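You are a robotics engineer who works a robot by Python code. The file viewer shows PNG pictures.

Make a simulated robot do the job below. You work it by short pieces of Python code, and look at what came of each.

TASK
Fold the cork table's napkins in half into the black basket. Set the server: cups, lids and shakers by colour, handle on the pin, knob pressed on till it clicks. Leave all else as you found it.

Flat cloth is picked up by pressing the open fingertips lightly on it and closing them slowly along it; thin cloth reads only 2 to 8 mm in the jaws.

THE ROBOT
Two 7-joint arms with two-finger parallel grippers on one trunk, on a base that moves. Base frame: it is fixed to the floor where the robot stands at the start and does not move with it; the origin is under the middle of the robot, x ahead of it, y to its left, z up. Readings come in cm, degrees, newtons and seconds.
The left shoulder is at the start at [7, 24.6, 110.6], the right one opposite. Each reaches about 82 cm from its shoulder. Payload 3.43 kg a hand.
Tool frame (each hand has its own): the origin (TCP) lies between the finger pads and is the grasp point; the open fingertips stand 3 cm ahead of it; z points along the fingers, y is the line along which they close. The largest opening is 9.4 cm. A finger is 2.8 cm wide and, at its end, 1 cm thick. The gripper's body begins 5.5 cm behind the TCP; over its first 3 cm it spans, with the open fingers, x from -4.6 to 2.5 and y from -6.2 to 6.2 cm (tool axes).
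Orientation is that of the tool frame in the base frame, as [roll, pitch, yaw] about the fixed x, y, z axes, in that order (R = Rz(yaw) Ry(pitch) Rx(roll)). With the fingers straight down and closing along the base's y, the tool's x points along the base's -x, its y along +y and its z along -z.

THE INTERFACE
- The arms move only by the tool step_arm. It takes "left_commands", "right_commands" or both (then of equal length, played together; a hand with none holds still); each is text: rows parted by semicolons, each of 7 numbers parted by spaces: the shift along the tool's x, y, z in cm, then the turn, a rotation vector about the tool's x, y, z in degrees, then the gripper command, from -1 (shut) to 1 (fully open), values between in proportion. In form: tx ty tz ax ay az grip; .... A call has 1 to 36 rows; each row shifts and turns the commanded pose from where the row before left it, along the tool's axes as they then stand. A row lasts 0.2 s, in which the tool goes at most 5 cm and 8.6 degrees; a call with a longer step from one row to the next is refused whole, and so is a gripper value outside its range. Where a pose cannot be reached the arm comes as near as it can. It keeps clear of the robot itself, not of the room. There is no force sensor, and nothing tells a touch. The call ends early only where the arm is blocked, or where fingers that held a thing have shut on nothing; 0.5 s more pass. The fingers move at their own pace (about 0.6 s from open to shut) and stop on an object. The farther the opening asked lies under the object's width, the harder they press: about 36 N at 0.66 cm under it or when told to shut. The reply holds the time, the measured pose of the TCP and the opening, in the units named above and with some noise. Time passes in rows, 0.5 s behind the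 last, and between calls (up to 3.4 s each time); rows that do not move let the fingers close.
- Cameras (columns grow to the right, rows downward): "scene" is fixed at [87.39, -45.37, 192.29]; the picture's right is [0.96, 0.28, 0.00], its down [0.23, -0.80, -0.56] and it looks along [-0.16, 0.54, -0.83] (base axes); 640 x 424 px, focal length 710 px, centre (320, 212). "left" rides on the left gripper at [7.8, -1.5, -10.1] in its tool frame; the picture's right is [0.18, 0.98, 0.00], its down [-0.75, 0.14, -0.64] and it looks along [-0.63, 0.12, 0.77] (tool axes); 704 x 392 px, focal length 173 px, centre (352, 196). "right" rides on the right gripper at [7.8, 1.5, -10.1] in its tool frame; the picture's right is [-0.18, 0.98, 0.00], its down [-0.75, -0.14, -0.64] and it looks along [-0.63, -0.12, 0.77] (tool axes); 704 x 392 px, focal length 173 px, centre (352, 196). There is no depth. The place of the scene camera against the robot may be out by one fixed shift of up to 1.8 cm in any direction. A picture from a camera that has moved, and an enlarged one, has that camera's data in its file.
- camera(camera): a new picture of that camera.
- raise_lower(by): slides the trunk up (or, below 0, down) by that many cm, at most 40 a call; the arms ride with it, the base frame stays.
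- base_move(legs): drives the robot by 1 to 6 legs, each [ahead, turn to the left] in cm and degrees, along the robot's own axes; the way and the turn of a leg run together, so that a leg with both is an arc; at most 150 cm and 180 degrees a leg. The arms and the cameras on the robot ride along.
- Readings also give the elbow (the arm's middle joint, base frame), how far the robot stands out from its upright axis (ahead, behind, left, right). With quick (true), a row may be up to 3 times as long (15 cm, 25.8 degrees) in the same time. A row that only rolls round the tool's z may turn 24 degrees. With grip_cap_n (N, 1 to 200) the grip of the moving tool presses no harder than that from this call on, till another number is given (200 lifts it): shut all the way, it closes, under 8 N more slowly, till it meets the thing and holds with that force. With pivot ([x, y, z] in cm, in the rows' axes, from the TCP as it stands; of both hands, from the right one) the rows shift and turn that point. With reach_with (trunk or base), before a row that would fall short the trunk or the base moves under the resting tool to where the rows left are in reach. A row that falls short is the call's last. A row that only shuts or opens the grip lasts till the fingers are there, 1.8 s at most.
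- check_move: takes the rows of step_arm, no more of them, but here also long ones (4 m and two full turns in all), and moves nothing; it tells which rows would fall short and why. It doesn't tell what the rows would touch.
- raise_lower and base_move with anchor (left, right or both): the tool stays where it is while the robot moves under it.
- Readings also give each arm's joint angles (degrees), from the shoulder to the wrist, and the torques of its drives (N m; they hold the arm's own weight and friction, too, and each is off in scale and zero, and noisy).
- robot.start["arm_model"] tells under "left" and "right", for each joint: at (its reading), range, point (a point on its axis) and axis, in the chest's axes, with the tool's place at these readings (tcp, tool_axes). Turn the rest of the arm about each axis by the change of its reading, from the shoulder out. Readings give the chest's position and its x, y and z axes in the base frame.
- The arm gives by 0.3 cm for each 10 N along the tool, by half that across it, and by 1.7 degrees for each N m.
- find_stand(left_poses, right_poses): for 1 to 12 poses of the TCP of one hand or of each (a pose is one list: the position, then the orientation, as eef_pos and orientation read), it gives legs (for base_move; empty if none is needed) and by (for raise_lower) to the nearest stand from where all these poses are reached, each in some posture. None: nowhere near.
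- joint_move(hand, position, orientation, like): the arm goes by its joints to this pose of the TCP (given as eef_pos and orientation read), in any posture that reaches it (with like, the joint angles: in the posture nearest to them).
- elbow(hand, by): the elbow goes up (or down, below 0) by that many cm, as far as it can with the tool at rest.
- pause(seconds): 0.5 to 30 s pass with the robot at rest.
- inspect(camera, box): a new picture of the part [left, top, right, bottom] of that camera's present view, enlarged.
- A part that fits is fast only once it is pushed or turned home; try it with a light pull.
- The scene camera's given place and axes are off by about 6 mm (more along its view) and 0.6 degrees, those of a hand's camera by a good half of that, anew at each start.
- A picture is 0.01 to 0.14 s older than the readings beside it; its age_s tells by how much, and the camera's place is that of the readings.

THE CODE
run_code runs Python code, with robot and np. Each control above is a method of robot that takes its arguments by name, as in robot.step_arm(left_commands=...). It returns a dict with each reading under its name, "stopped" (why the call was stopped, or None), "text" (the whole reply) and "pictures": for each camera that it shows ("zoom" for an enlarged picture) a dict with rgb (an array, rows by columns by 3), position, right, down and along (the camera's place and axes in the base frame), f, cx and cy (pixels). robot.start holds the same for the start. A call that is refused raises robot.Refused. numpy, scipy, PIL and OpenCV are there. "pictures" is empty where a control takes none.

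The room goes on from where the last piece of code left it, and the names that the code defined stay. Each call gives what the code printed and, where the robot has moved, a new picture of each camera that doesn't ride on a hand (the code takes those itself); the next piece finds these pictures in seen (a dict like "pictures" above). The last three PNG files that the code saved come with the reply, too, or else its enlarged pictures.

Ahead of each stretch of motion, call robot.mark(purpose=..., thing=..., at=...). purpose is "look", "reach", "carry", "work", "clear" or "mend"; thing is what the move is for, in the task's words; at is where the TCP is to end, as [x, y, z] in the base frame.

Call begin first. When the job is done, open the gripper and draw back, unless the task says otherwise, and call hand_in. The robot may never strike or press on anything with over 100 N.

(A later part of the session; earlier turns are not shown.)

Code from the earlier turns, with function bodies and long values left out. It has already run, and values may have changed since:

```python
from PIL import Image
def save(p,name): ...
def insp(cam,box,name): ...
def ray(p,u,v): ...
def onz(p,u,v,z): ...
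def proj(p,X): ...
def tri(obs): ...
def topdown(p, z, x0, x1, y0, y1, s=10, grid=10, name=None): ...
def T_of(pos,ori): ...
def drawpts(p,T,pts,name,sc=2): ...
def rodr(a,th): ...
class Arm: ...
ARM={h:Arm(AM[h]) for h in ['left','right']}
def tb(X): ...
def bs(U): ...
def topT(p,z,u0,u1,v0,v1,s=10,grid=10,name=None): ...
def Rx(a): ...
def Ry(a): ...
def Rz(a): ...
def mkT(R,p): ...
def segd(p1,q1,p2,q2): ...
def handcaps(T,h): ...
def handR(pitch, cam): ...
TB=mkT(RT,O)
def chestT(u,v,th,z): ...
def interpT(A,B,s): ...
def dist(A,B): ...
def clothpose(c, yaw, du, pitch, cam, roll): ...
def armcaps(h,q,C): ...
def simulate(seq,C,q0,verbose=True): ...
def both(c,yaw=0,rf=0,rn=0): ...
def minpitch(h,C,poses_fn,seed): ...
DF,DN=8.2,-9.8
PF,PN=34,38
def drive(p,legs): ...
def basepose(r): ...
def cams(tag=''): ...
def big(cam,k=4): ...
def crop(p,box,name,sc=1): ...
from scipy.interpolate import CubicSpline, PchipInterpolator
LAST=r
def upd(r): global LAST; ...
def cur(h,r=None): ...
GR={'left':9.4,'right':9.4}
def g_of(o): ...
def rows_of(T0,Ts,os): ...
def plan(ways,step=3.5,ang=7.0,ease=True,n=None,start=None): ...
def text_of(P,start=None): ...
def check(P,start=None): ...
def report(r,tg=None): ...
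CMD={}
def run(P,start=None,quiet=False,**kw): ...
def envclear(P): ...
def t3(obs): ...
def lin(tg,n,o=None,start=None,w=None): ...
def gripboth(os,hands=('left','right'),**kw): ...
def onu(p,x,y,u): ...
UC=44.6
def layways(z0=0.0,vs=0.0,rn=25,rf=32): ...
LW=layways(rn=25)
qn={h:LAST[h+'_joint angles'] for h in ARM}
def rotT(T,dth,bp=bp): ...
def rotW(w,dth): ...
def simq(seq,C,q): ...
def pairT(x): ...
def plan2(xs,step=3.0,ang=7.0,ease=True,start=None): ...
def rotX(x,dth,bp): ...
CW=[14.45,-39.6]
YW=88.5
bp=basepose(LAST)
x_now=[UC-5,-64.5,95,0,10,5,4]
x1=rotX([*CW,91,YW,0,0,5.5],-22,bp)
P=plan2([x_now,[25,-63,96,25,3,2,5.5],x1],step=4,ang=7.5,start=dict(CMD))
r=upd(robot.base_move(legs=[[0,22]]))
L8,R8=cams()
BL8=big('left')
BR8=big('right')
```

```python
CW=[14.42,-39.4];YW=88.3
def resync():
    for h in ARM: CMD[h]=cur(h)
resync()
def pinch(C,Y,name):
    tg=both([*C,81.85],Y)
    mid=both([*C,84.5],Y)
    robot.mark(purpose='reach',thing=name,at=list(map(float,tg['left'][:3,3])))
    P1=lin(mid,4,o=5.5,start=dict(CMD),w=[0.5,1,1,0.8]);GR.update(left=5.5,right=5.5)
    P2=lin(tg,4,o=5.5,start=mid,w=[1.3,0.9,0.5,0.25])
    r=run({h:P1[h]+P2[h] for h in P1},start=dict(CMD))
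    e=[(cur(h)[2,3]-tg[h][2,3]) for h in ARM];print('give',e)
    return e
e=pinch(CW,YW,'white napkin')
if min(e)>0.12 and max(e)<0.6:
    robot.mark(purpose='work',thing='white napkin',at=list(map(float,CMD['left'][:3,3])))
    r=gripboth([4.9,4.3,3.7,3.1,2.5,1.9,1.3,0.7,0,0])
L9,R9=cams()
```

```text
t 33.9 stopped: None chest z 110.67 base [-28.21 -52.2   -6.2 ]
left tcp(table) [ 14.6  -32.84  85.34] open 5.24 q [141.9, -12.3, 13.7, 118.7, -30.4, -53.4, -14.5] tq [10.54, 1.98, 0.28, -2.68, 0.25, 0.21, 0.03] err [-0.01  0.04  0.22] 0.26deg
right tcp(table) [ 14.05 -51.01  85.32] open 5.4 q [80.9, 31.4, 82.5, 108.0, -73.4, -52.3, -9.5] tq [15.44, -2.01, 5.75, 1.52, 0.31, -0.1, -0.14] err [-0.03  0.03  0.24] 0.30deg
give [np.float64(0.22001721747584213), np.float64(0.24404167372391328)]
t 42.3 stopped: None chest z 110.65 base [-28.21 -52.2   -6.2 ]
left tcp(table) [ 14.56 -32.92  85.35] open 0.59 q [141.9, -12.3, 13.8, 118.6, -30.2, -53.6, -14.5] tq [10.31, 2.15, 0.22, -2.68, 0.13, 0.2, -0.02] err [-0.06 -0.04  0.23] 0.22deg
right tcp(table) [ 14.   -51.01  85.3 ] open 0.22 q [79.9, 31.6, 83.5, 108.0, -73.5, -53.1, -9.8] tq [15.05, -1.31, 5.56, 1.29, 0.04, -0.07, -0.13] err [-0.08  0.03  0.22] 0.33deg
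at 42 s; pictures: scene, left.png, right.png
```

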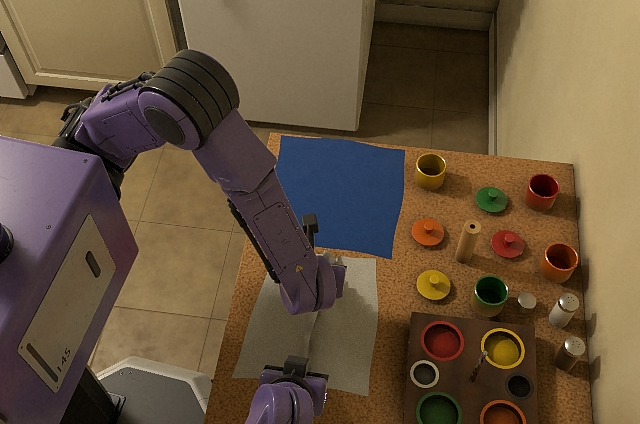

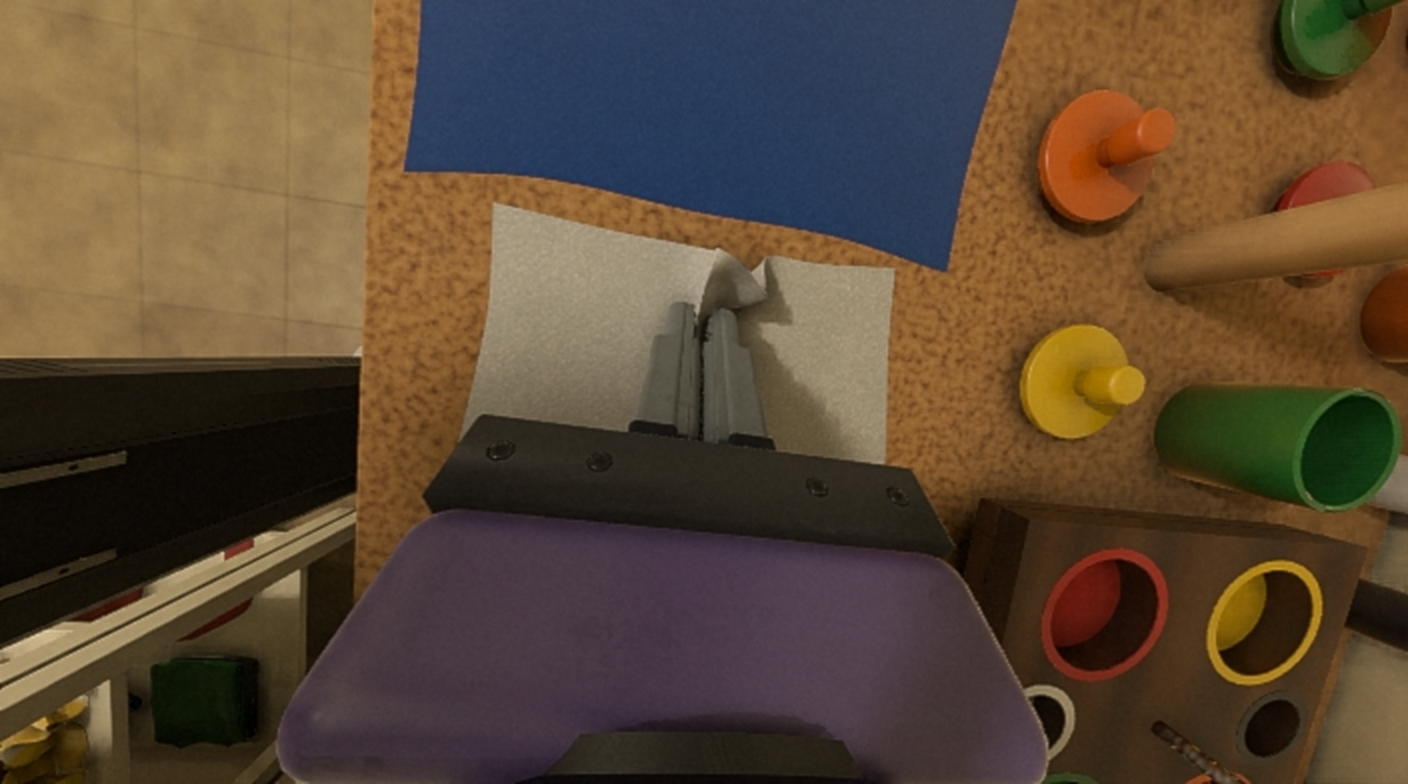

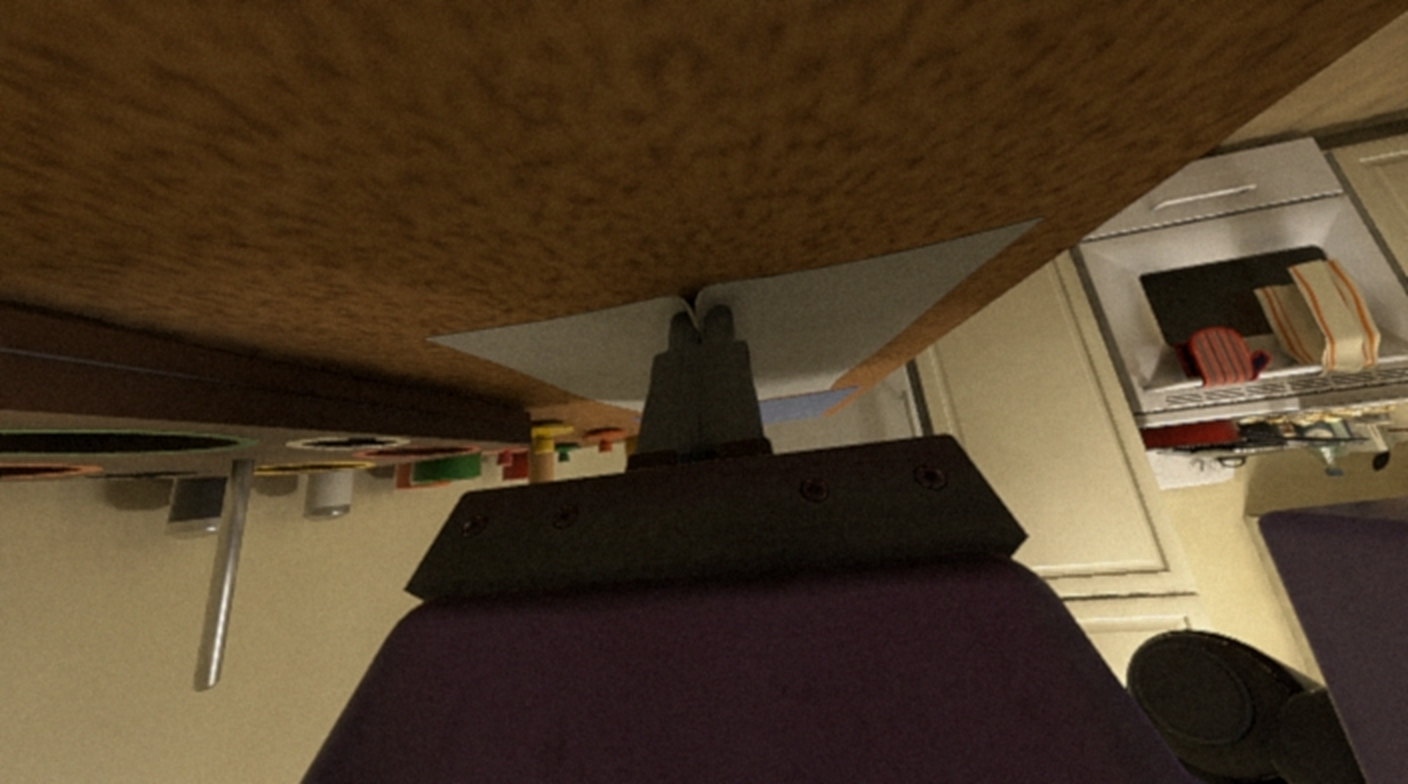

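```python
z=insp('left',[290,100,430,180],'a.png')
z=insp('scene',[220,240,400,400],'b.png')
BL9=big('left')
topT(BL9,82.0,-2,35,-50,-15,s=25,grid=5,name='c.png');
```

```text
(392, 704, 3) {'position': array([68.76, 11.52, 98.02]), 'right': array([0.96, 0.27, 0.1 ]), 'down': array([ 0.26, -0.96,  0.11]), 'along': array([ 0.13, -0.07, -0.99]), 'f': 849.8, 'cx': 312.8, 'cy': 470.4, 'age_s': 0.039}
(424, 640, 3) {'position': array([ 87.39, -45.37, 192.29]), 'right': array([0.96, 0.28, 0.  ]), 'down': array([ 0.23, -0.8 , -0.56]), 'along': array([-0.16,  0.54, -0.83]), 'f': 1882.3, 'cx': 346.5, 'cy': -74.2, 'age_s': 0.047}
at 42 s; pictures: a.png, b.png, c.png
```

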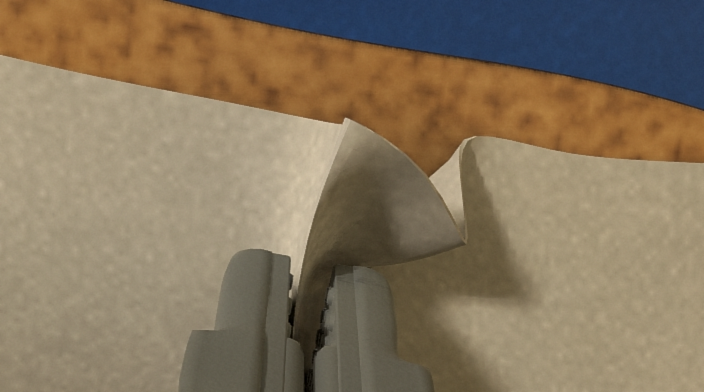

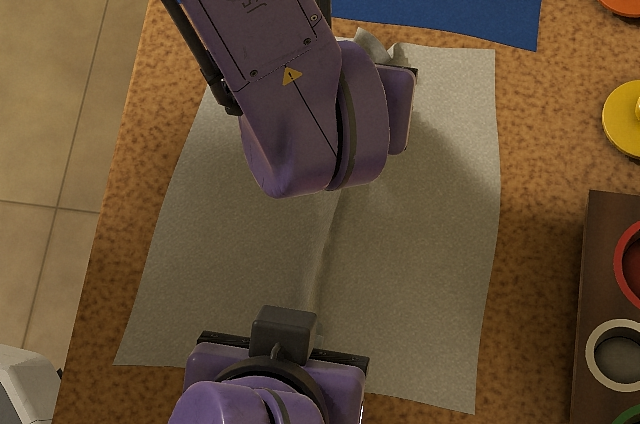

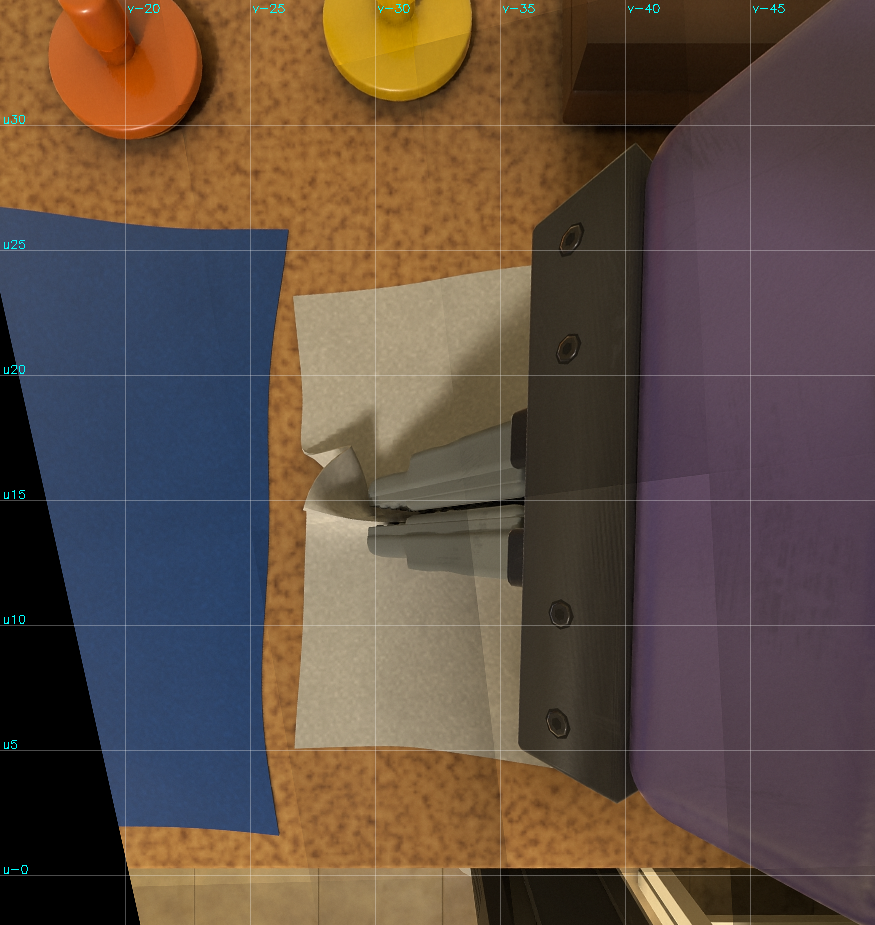

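```python
robot.mark(purpose='work',thing='white napkin',at=list(map(float,both([*CW,97],YW)['left'][:3,3])))
P=plan2([[*CW,81.85,YW,0,0,0],[*CW,91,YW,0,0,0],[CW[0]+0.3,CW[1]-1.5,97,YW-5,0,0,0]],step=2.0,start=dict(CMD))
print(robot.check_move(**text_of(P,dict(CMD)))['text'])
r=run(P,start=dict(CMD))
L10,R10=cams()
```

```text
every row is in reach
t 44.9 stopped: None chest z 110.77 base [-28.22 -52.2   -6.2 ]
left tcp(table) [ 15.49 -34.32 100.3 ] open 0.2 q [164.1, -2.4, 20.6, 119.7, -18.1, -75.7, -24.3] tq [10.83, 2.33, 0.22, -6.17, -0.37, -0.49, -0.02] err [0.01 0.1  0.03] 0.26deg
right tcp(table) [ 13.4  -52.39 100.23] open 0.2 q [96.8, 36.3, 90.6, 115.4, -58.0, -64.0, 4.6] tq [16.7, -0.6, 7.47, -0.23, 0.2, 0.36, -0.2] err [0.04 0.08 0.  ] 0.13deg
at 45 s; pictures: scene, left.png, right.png
```

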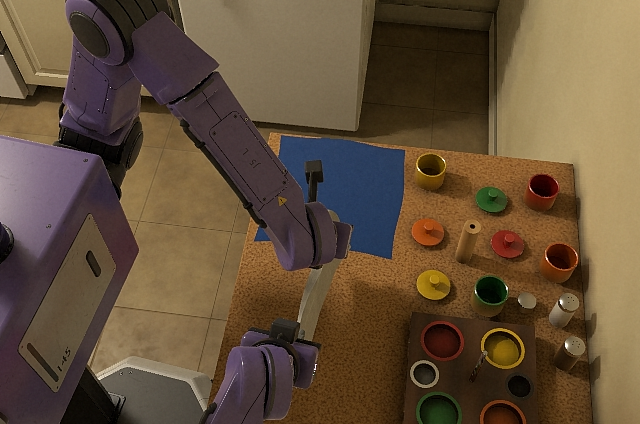

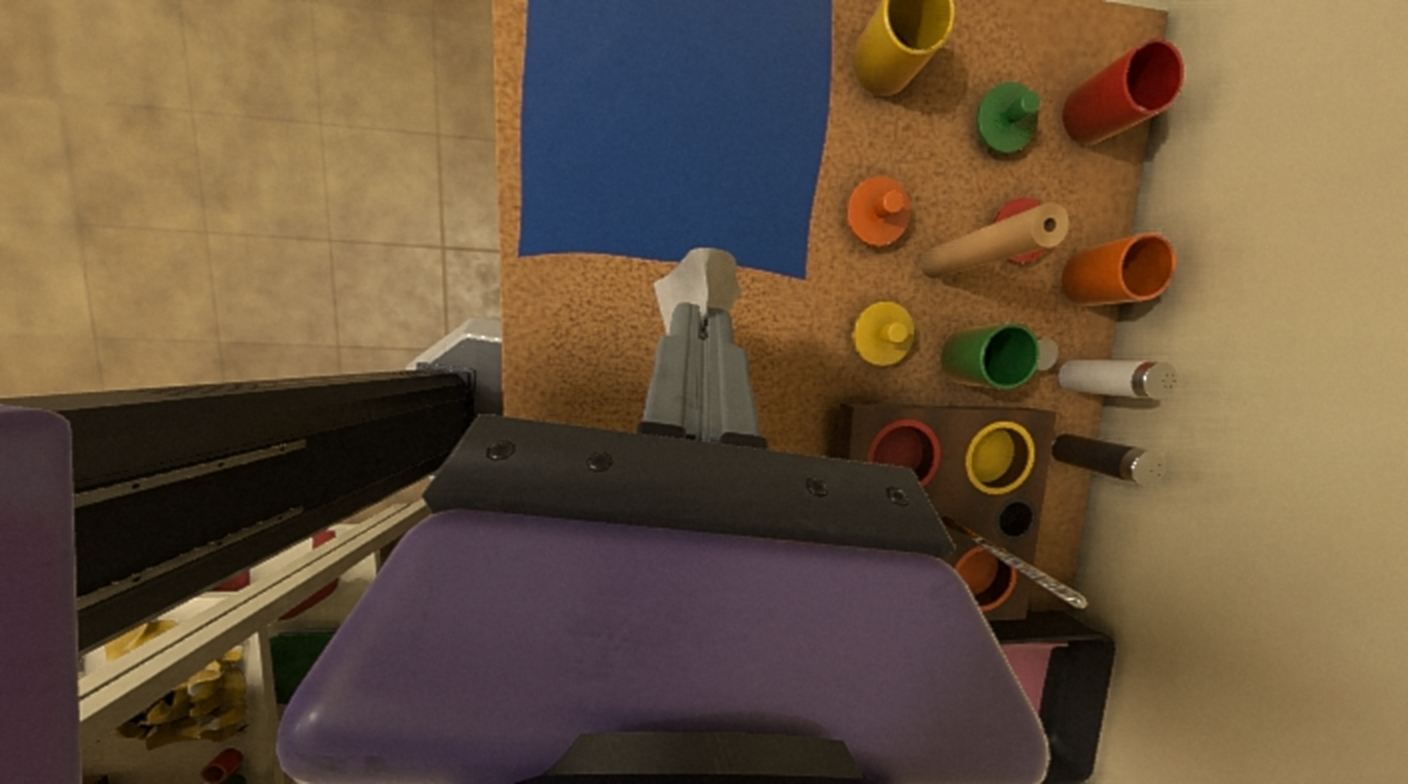

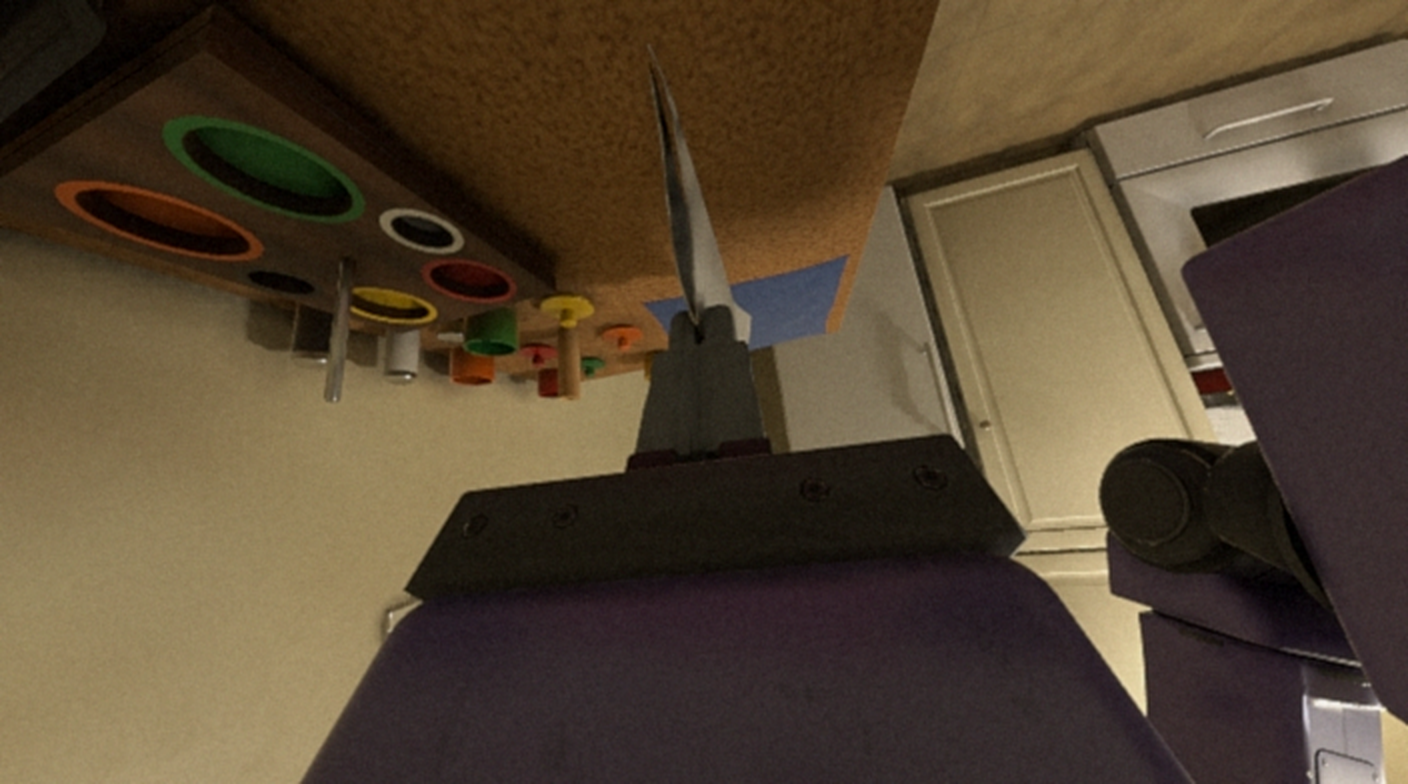

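```python
BL10=big('left');BR10=big('right');BS10=big('scene')
xw=[CW[0]+0.3,CW[1]-1.5,97,YW-5,0,0,0]
robot.mark(purpose='carry',thing='white napkin',at=list(map(float,LW[-1]['left'][:3,3])))
def turn(d,ahead=0):
    old={h:cur(h) for h in ARM}
    r=upd(robot.base_move(legs=[[ahead,d]]));report(r)
    if r['stopped']:print(r['text'])
    resync()
    return r
def curX():
    # pair parameters from the measured poses (roll taken as 0)
    tips={}
    for h,pt in [('left',PF),('right',PN)]:
        T=np.linalg.inv(TB)@CMD[h];tips[h]=T[:3,3]+3*T[:3,2]-[0,0,1.4*np.sin(np.radians(pt))]
    d=tips['left']-tips['right'];c=tips['right']+d*(-DN/(DF-DN))
    return [*c,np.degrees(np.arctan2(d[1],d[0])),0,0,GR['left']]
turn(-21.8)
x0=curX();print(x0)
def lay_xs(z0): return [[25,-68,99,14,6,3,0],[UC-3,-74.6,98.6,1,25,12,0],[UC,-76.2,96+z0,0,30,15,0],[UC,-75.9,93.2+z0,0,32,18,0],[UC,-71.5,92.0+z0,0,32,21,0],[UC,-67.3,88.6+z0,0,32,25,0],[UC,-64.9,83.9+z0,0,32,25,0]]
XS=lay_xs(0.4)
Pall=plan2([x0]+XS,step=3,start=dict(CMD))
print(envclear(Pall));check(Pall,dict(CMD))
```

```text
t 47.3 stopped: None chest z 110.78 base [-27.96 -52.63 -28.3 ]
left tcp(table) [ 19.01 -51.97 100.26] open 0.2 q [164.0, -2.5, 20.7, 119.7, -18.2, -75.6, -24.4] tq [10.7, 1.42, 0.62, -6.09, -0.36, -0.54, 0.02]
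right tcp(table) [ 10.34 -67.9  100.27] open 0.2 q [96.9, 36.3, 90.6, 115.5, -57.9, -64.0, 4.5] tq [16.36, -1.38, 7.18, -0.28, 0.15, 0.38, -0.16]
[np.float64(15.908055317221542), np.float64(-57.69194565733574), np.float64(97.0146320613444), np.float64(61.40738311790028), 0, 0, 0.0]
{'left pin': 3.9, 'left handle': 25.4, 'left z': 87.7, 'right pin': 13.0, 'right handle': 29.6, 'right z': 87.7, 'hands': 5.9}
24 rows
every row is in reach
at 48 s; pictures: scene, 355_zoom.png, 356_zoom.png, 357_zoom.png
```

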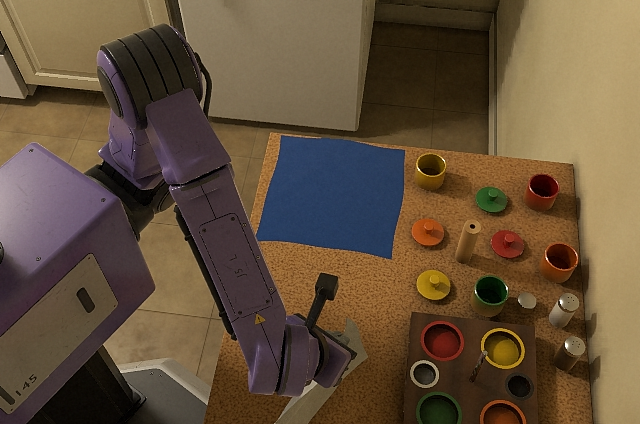

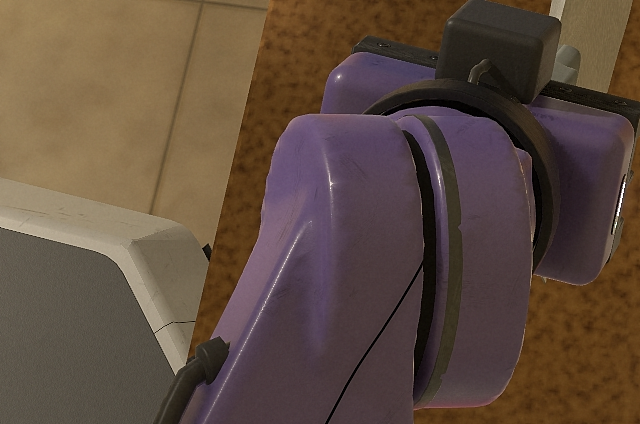

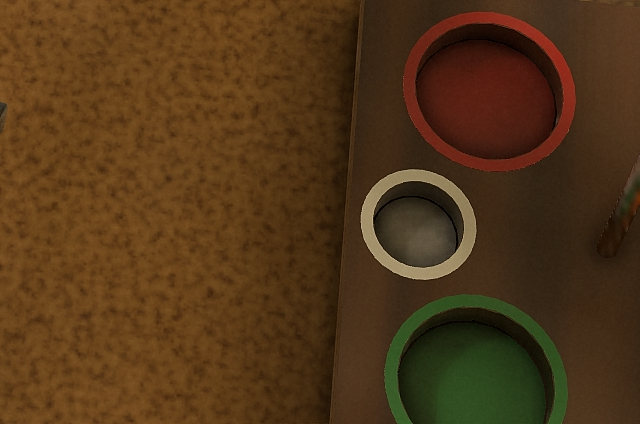

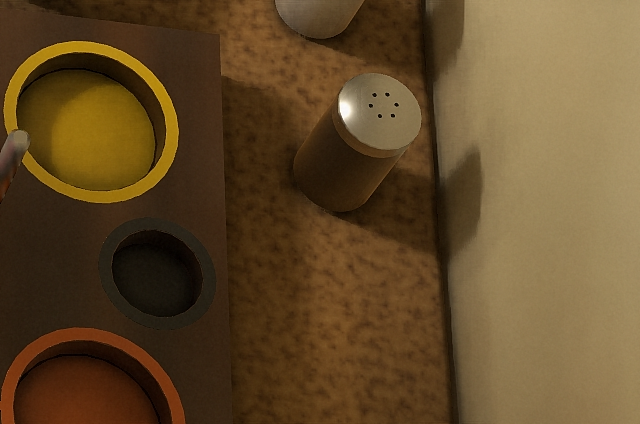

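```python
P=plan2([x0]+XS[:4],step=2.6,ang=6,start=dict(CMD))
r=run(P,start=dict(CMD))
L11,R11=cams()
```

```text
t 52.3 stopped: None chest z 110.77 base [-27.96 -52.63 -28.4 ]
left tcp(table) [ 51.1  -74.16  96.27] open 0.2 q [106.8, 13.5, 43.2, 46.3, -52.3, -34.2, -104.2] tq [21.37, -0.27, 4.52, -5.71, -0.05, 0.56, 0.0] err [-0.02  0.01 -0.1 ] 0.20deg
right tcp(table) [ 33.03 -74.87  96.72] open 0.2 q [103.9, -1.8, 71.1, 67.4, -90.3, -70.8, 64.7] tq [21.71, 2.31, 5.25, -1.48, -0.83, -0.02, -0.1] err [0.07 0.04 0.05] 0.20deg
at 53 s; pictures: scene, left.png, right.png
```

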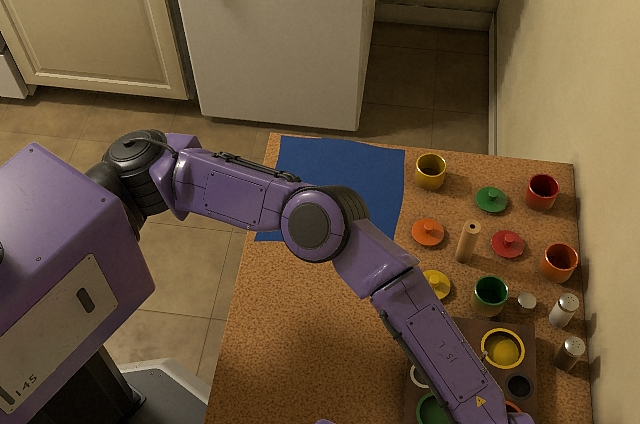

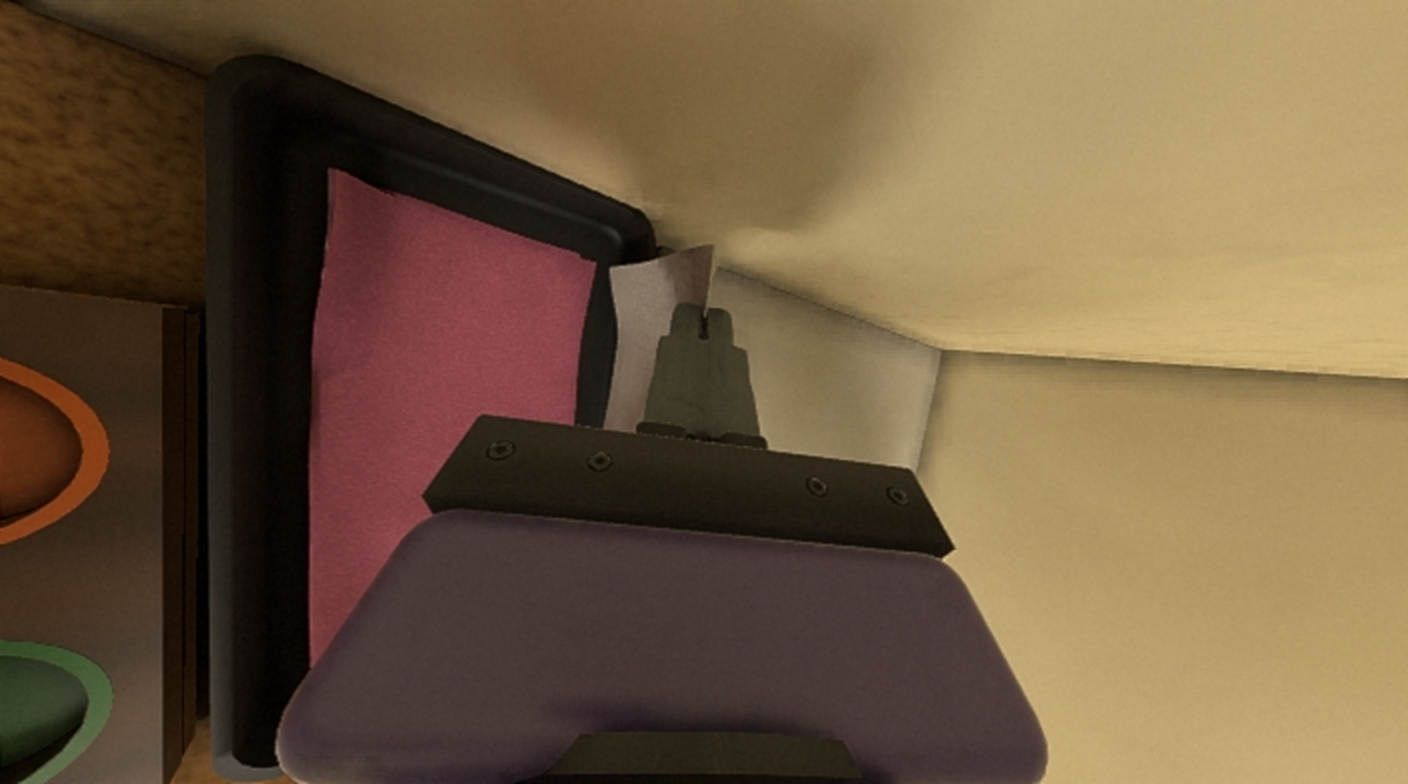

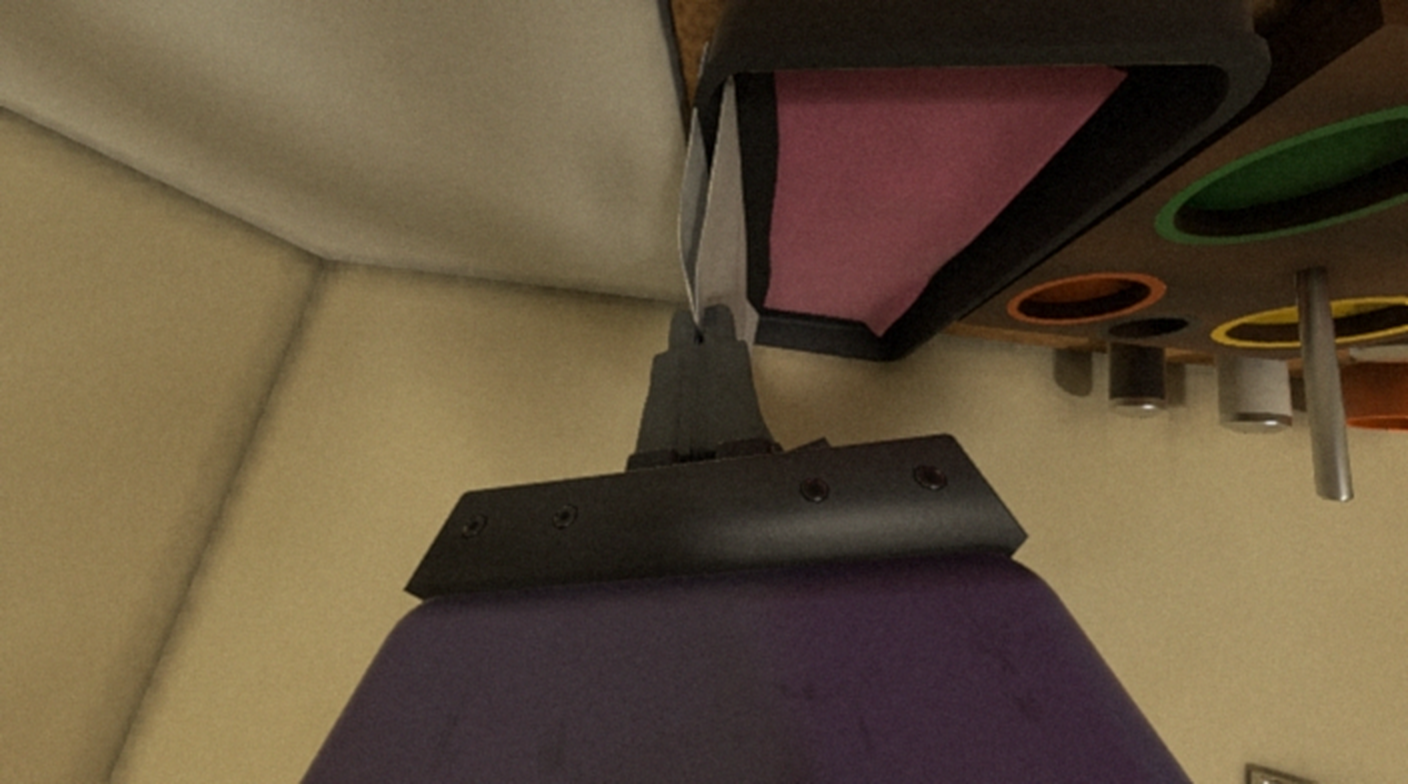

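```python
P=plan2([XS[3],[UC,-71.0,92.6,0,32,21,0],[UC,-66.6,89.0,0,32,25,0],[UC,-64.6,84.3,0,32,25,0]],step=1.8,start=dict(CMD))
r=run(P,start=dict(CMD))
L12,R12=cams()
```

```text
t 56.6 stopped: None chest z 110.81 base [-27.96 -52.63 -28.4 ]
left tcp(table) [ 51.12 -62.85  87.07] open 0.2 q [108.7, 28.0, 32.5, 65.9, -66.0, -15.1, -102.9] tq [19.58, -2.32, 5.4, -5.32, -0.06, 0.44, -0.01] err [-0.01  0.02 -0.  ] 0.22deg
right tcp(table) [ 32.98 -63.23  87.24] open 0.2 q [81.0, -22.0, 81.5, 49.0, -113.9, -83.6, 70.7] tq [19.31, -3.42, 4.93, 0.81, -0.78, -0.29, -0.12] err [0.02 0.01 0.02] 0.29deg
at 57 s; pictures: scene, left.png, right.png
```

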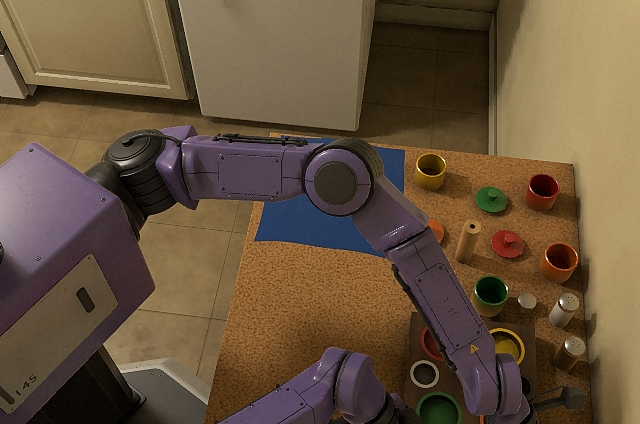

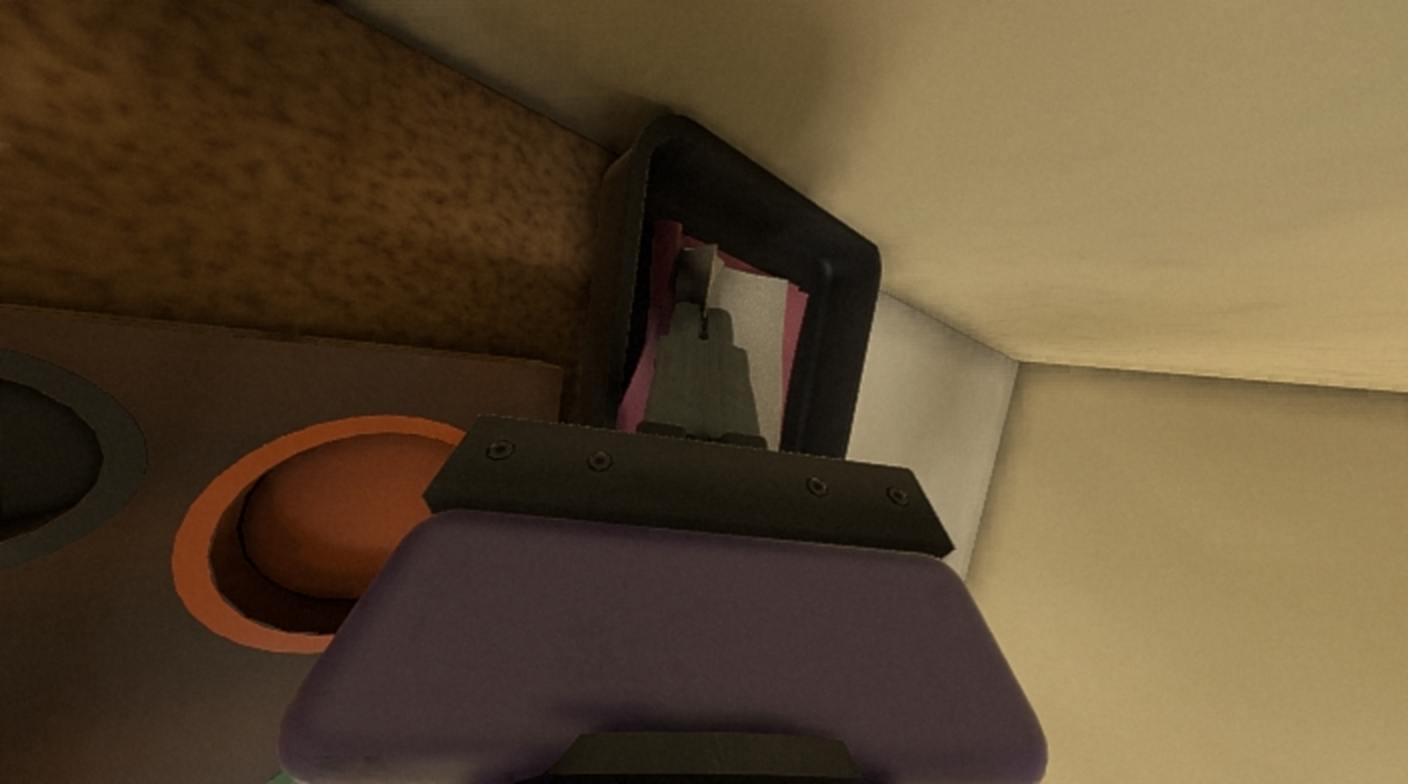

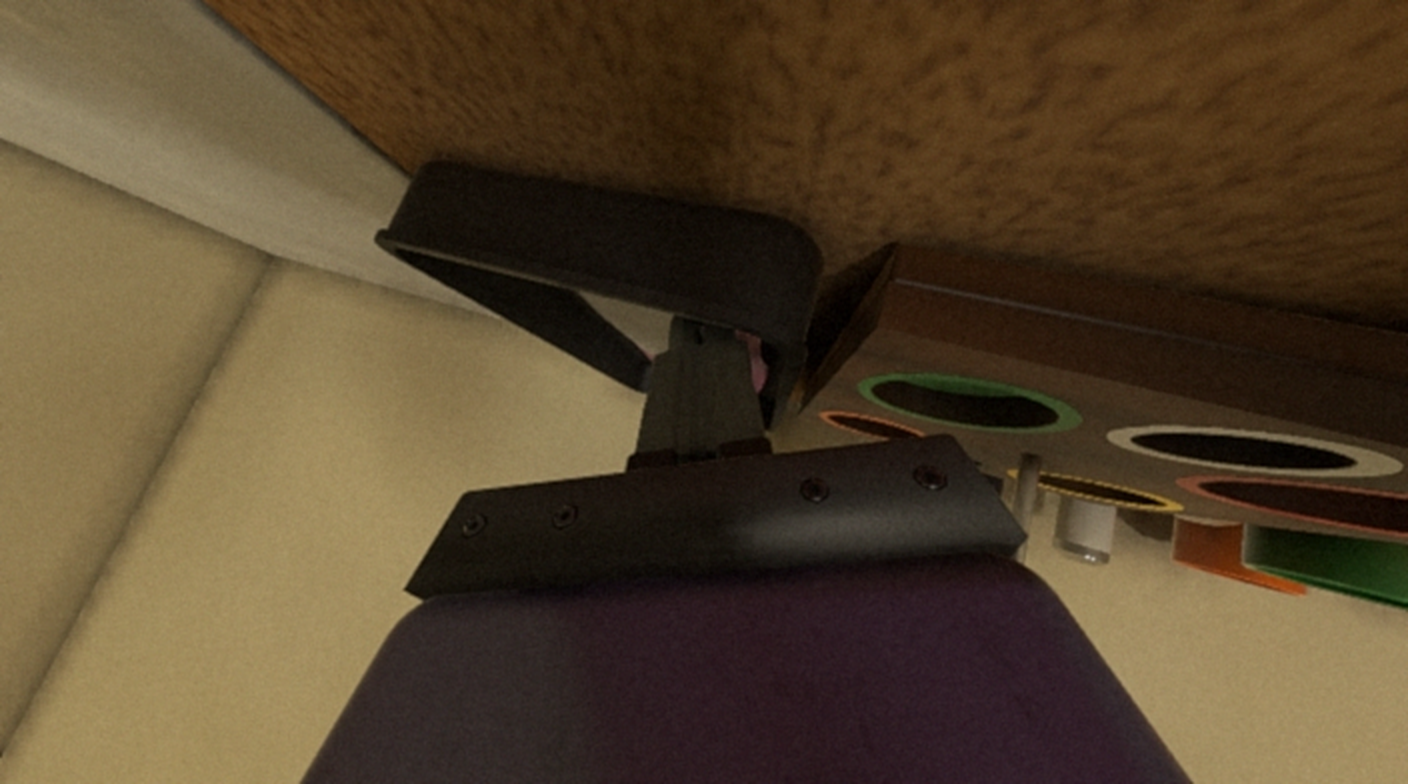

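```python
def release(z0,name,v=-64.6):
    xs=[[UC,v,83.9+z0,0,32,25,1.6],[UC-1.2,v+1.1,86.4+z0,0,31,23,1.6],[UC-5,-64.5,95,0,10,5,4]]
    robot.mark(purpose='clear',thing=name,at=list(map(float,pairT(xs[-1])['left'][:3,3])))
    P=plan2(xs,step=2.2,start=dict(CMD))
    for h in P: P[h]=[(CMD[h],1.6)]+P[h]
    return run(P,start=dict(CMD))
r=release(0.4,'white napkin')
BL13=big('left')
topT(BL13,82.8,25,65,-85,-45,s=20,grid=5,name='a.png');
z=insp('right',[220,30,440,190],'b.png')
```

```text
t 59.4 stopped: None chest z 110.8 base [-27.96 -52.63 -28.4 ]
left tcp(table) [ 46.12 -63.9   98.19] open 4.07 q [128.1, 18.8, 28.0, 74.9, -57.1, -46.1, -93.8] tq [18.02, -1.36, 4.58, -6.74, -0.27, 0.16, 0.02] err [-0.    0.03 -0.03] 0.22deg
right tcp(table) [ 28.02 -64.22  98.28] open 4.0 q [87.0, -2.1, 97.0, 79.3, -100.2, -91.6, 80.1] tq [20.14, -2.61, 7.13, 1.13, -0.69, -0.03, -0.19] err [ 0.07 -0.    0.07] 0.19deg
(392, 704, 3) {'position': array([ 75.87, -18.06, 101.27]), 'right': array([-0.  ,  1.  ,  0.03]), 'down': array([ 0.21, -0.03,  0.98]), 'along': array([ 0.98,  0.01, -0.21]), 'f': 424.9, 'cx': 405.9, 'cy': 406.7, 'age_s': 0.026}
at 59 s; pictures: scene, a.png, b.png
```

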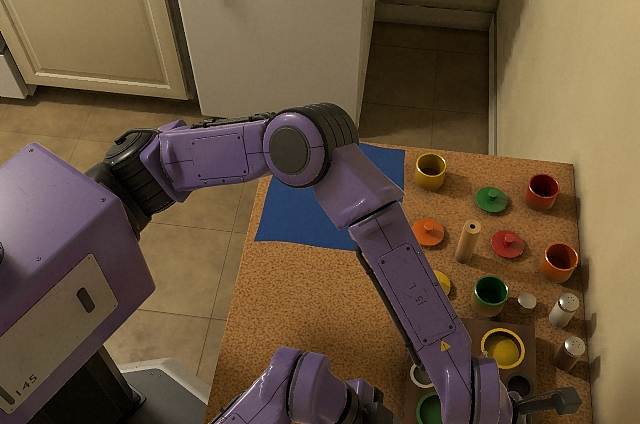

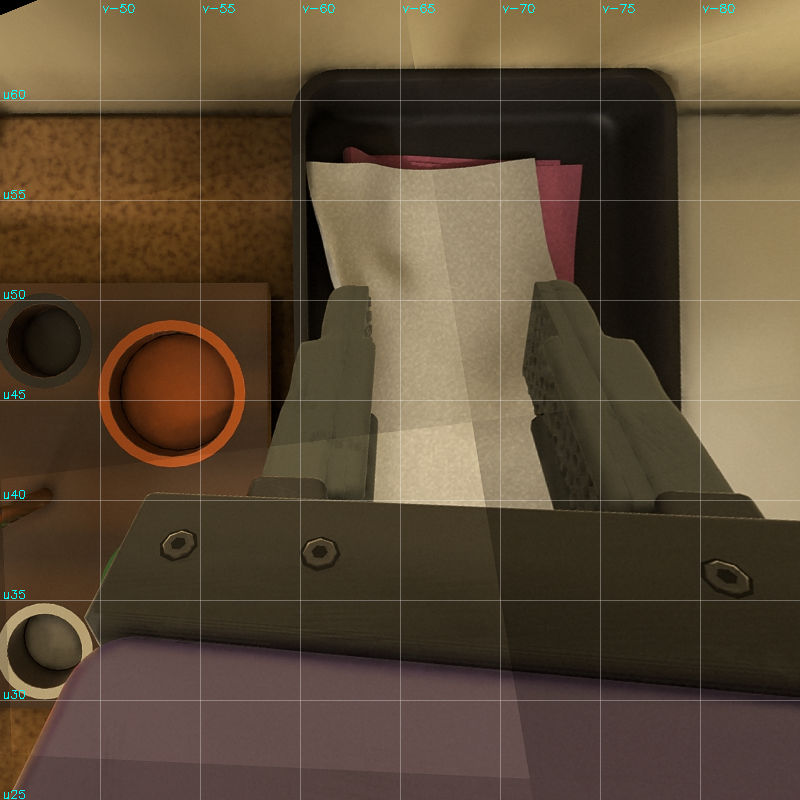

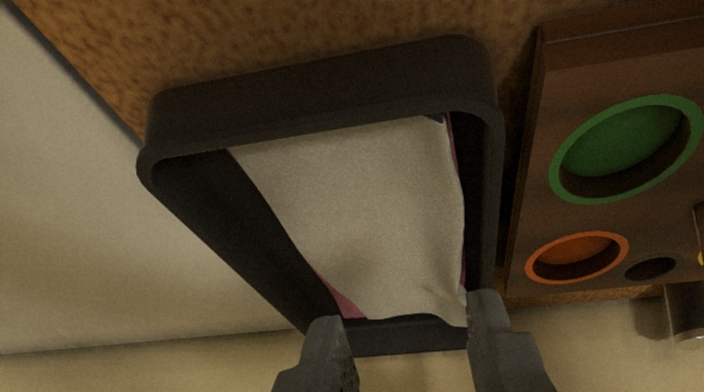

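```python
z1=insp('left',[300,85,418,151],'a.png')
z2=insp('right',[280,100,398,166],'b.png')
for n in ['a.png','b.png']:
    im=np.asarray(Image.open(n)).astype(float)
    im=(255*(im/255)**0.6).astype(np.uint8);Image.fromarray(im).resize((1408,784),Image.LANCZOS).save(n)
```

```text
(392, 704, 3) {'position': array([106.33, -11.36, 110.43]), 'right': array([ 0.29, -0.92,  0.27]), 'down': array([-0.96, -0.26,  0.14]), 'along': array([-0.06, -0.3 , -0.95]), 'f': 1030.1, 'cx': 310.4, 'cy': 659.3, 'age_s': 0.023}
(392, 704, 3) {'position': array([ 75.87, -18.06, 101.27]), 'right': array([-0.  ,  1.  ,  0.03]), 'down': array([ 0.21, -0.03,  0.98]), 'along': array([ 0.98,  0.01, -0.21]), 'f': 1030.1, 'cx': 429.2, 'cy': 570.2, 'age_s': 0.026}
at 59 s; pictures: a.png, b.png
```

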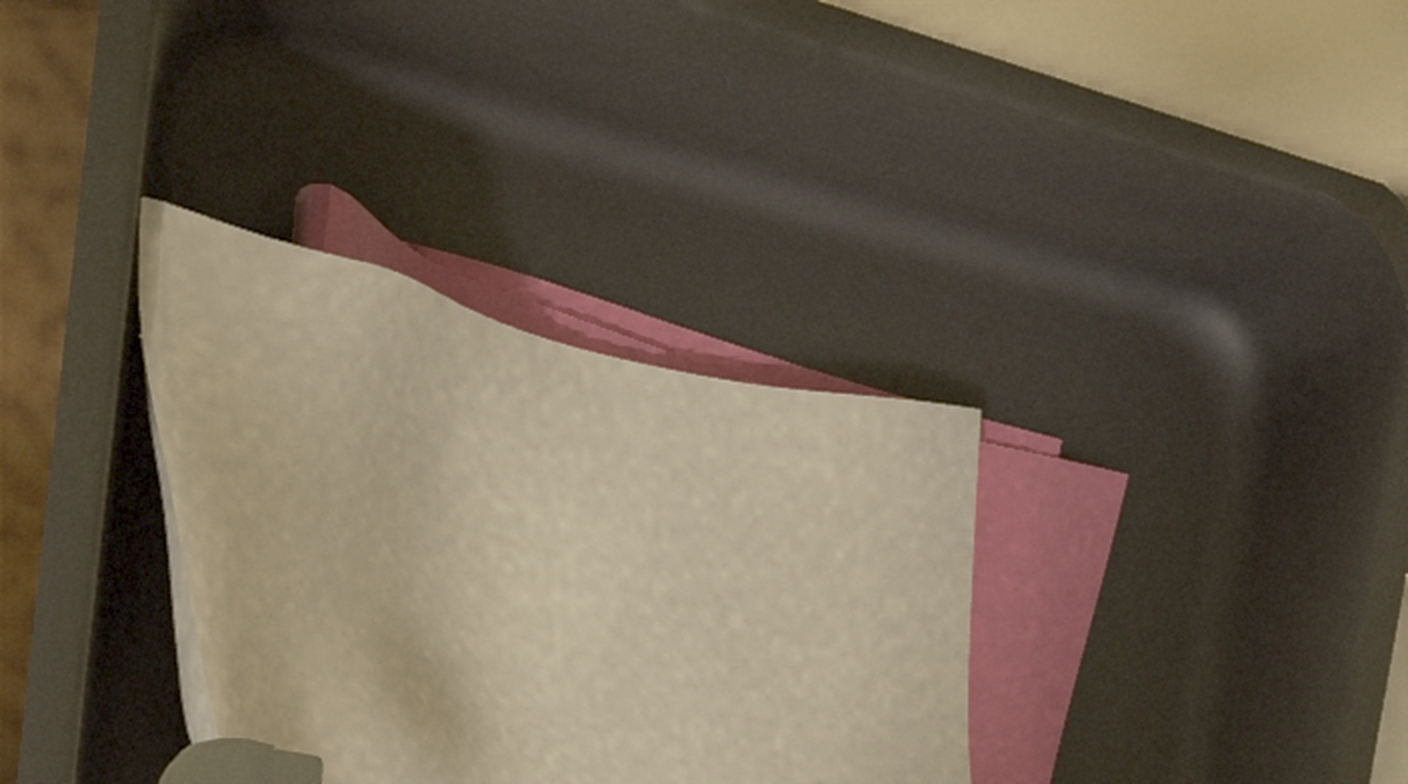

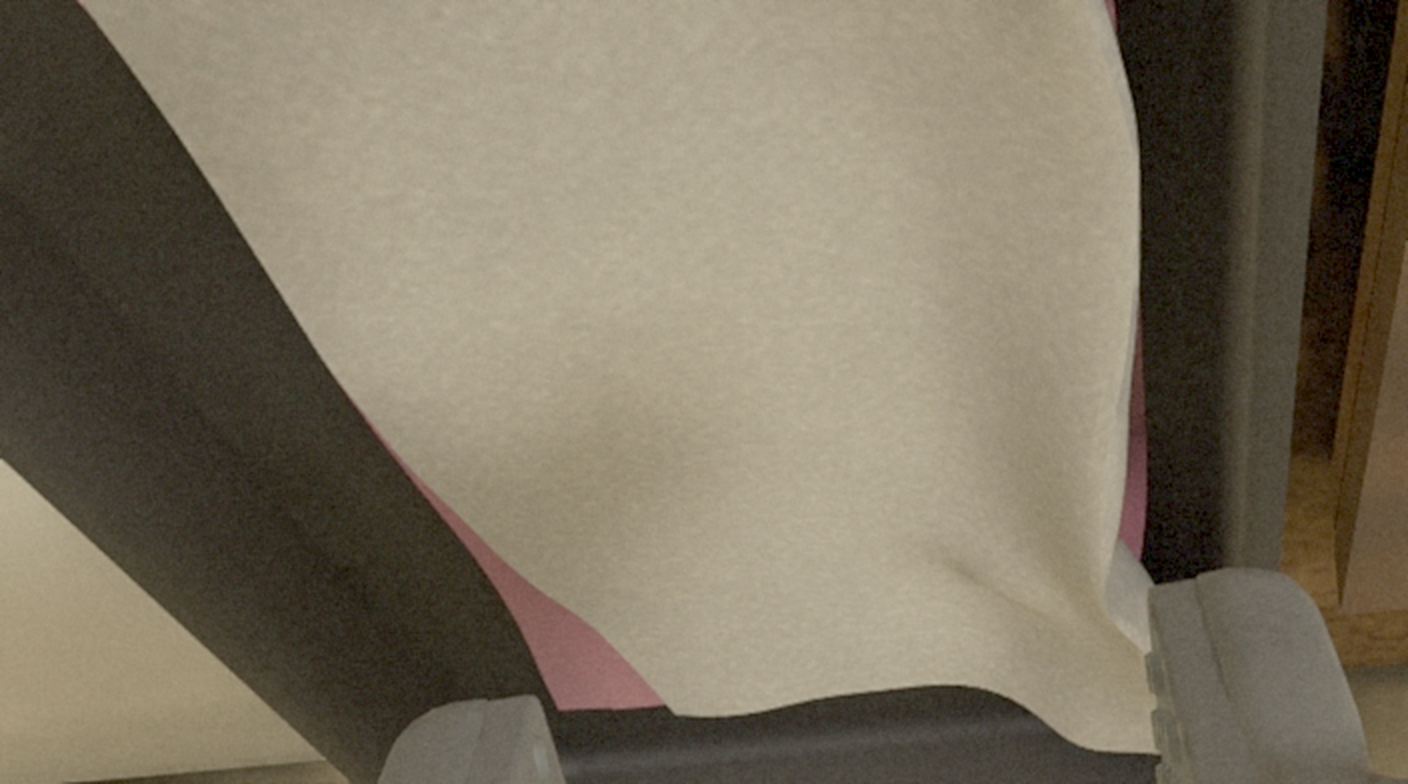

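```python
bp=basepose(LAST);qn={h:LAST[h+'_joint angles'] for h in ARM}
CB=[14.42,-13.2];YB=88.3
for dth in [40,46]:
    print('=== dth',dth)
    xm=[14,-21,96,YB-3,0,0,5.5]
    x1=rotX(xm,-dth,bp)
    q=simq([pairT(x1)],chestT(*bp,110.6),qn)
    q=simq([both([*CB,82],YB),both([*CB,92],YB),pairT([14,-21,98,YB-5,0,0])],chestT(bp[0],bp[1],bp[2]+dth,110.6),q)
    q=simq([LW[0],LW[-1]],chestT(*bp,110.6),q)
```

```text
=== dth 40
0 clear 5.1
    left [156.   5.  12. 112. -37. -66. -43.] err 0.00 reach 40.0 elbow [  3.2  -39.58 135.94]
    right [ 78.  20. 107. 107. -81. -81.  34.] err 0.00 reach 42.2 elbow [-12.48 -97.09 105.64]
0 clear 6.0
    left [135.   5.   1. 105. -56. -47. -36.] err 0.00 reach 42.6 elbow [ -4.44 -20.03 128.75]
    right [ 65.   6. 100.  85. -97. -66.  18.] err 0.00 reach 50.1 elbow [  9.89 -69.87  98.87]
1 clear 6.0
    left [150.   9.   3. 108. -45. -59. -46.] err 0.00 reach 41.5 elbow [-10.32 -19.22 133.77]
    right [ 75.   5. 105.  88. -86. -76.  24.] err 0.00 reach 49.0 elbow [ 11.47 -69.4  103.7 ]
2 clear 6.0
    left [159.   5.  13. 112. -35. -67. -46.] err 0.00 reach 40.2 elbow [-13.68 -22.52 136.54]
    right [ 80.  19. 108. 107. -80. -83.  39.] err 0.00 reach 41.9 elbow [ 12.65 -76.36 106.68]
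0 clear 5.6
    left [118.  14.  39.  56. -51. -43. -97.] err 0.01 reach 57.8 elbow [ 15.36 -42.33 122.16]
    right [ 90.   6.  99.  77. -97. -93.  68.] err 0.00 reach 52.5 elbow [ -7.93 -91.44 111.31]
1 clear 6.1
    left [ 109.   27.   31.   66.  -66.  -14. -103.] err 0.00 reach 55.7 elbow [ 18.27 -36.15 116.79]
    right [  75.  -20.   90.   51. -123.  -87.   69.] err 0.38 reach 58.9 elbow [ -5.23 -78.49 103.87]
=== dth 46
0 clear 5.3
    left [152.   1.  18. 105. -35. -68. -44.] err 0.01 reach 42.7 elbow [  3.77 -42.37 134.88]
    right [ 78.  28. 108. 113. -82. -80.  38.] err 0.00 reach 39.6 elbow [ -15.62 -100.06  105.9 ]
0 clear 6.0
    left [131.   1.   7.  99. -52. -50. -39.] err 0.00 reach 45.2 elbow [ -6.2  -19.77 127.5 ]
    right [ 65.  14. 100.  92. -99. -66.  23.] err 0.00 reach 47.7 elbow [ 12.5  -70.07  98.92]
1 clear 6.0
    left [145.   5.  10. 102. -43. -61. -47.] err 0.00 reach 44.1 elbow [-11.37 -19.18 132.58]
    right [ 75.  14. 105.  95. -88. -76.  29.] err 0.00 reach 46.5 elbow [ 14.07 -69.49 103.76]
2 clear 6.0
    left [154.   2.  19. 105. -34. -69. -47.] err 0.00 reach 42.8 elbow [-14.39 -22.58 135.52]
    right [ 80.  27. 109. 113. -81. -83.  43.] err 0.00 reach 39.4 elbow [ 14.93 -76.27 106.97]
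0 clear 5.8
    left [118.  14.  39.  56. -51. -43. -97.] err 0.01 reach 57.8 elbow [ 15.36 -42.34 122.17]
    right [ 91.   6.  99.  77. -97. -92.  68.] err 0.00 reach 52.5 elbow [ -7.93 -91.45 111.35]
1 clear 6.1
    left [ 109.   27.   31.   66.  -66.  -14. -103.] err 0.00 reach 55.7 elbow [ 18.27 -36.16 116.8 ]
    right [  75.  -20.   90.   51. -123.  -87.   69.] err 0.38 reach 58.9 elbow [ -5.23 -78.49 103.87]
at 59 s; pictures: none, as the robot has not moved
```

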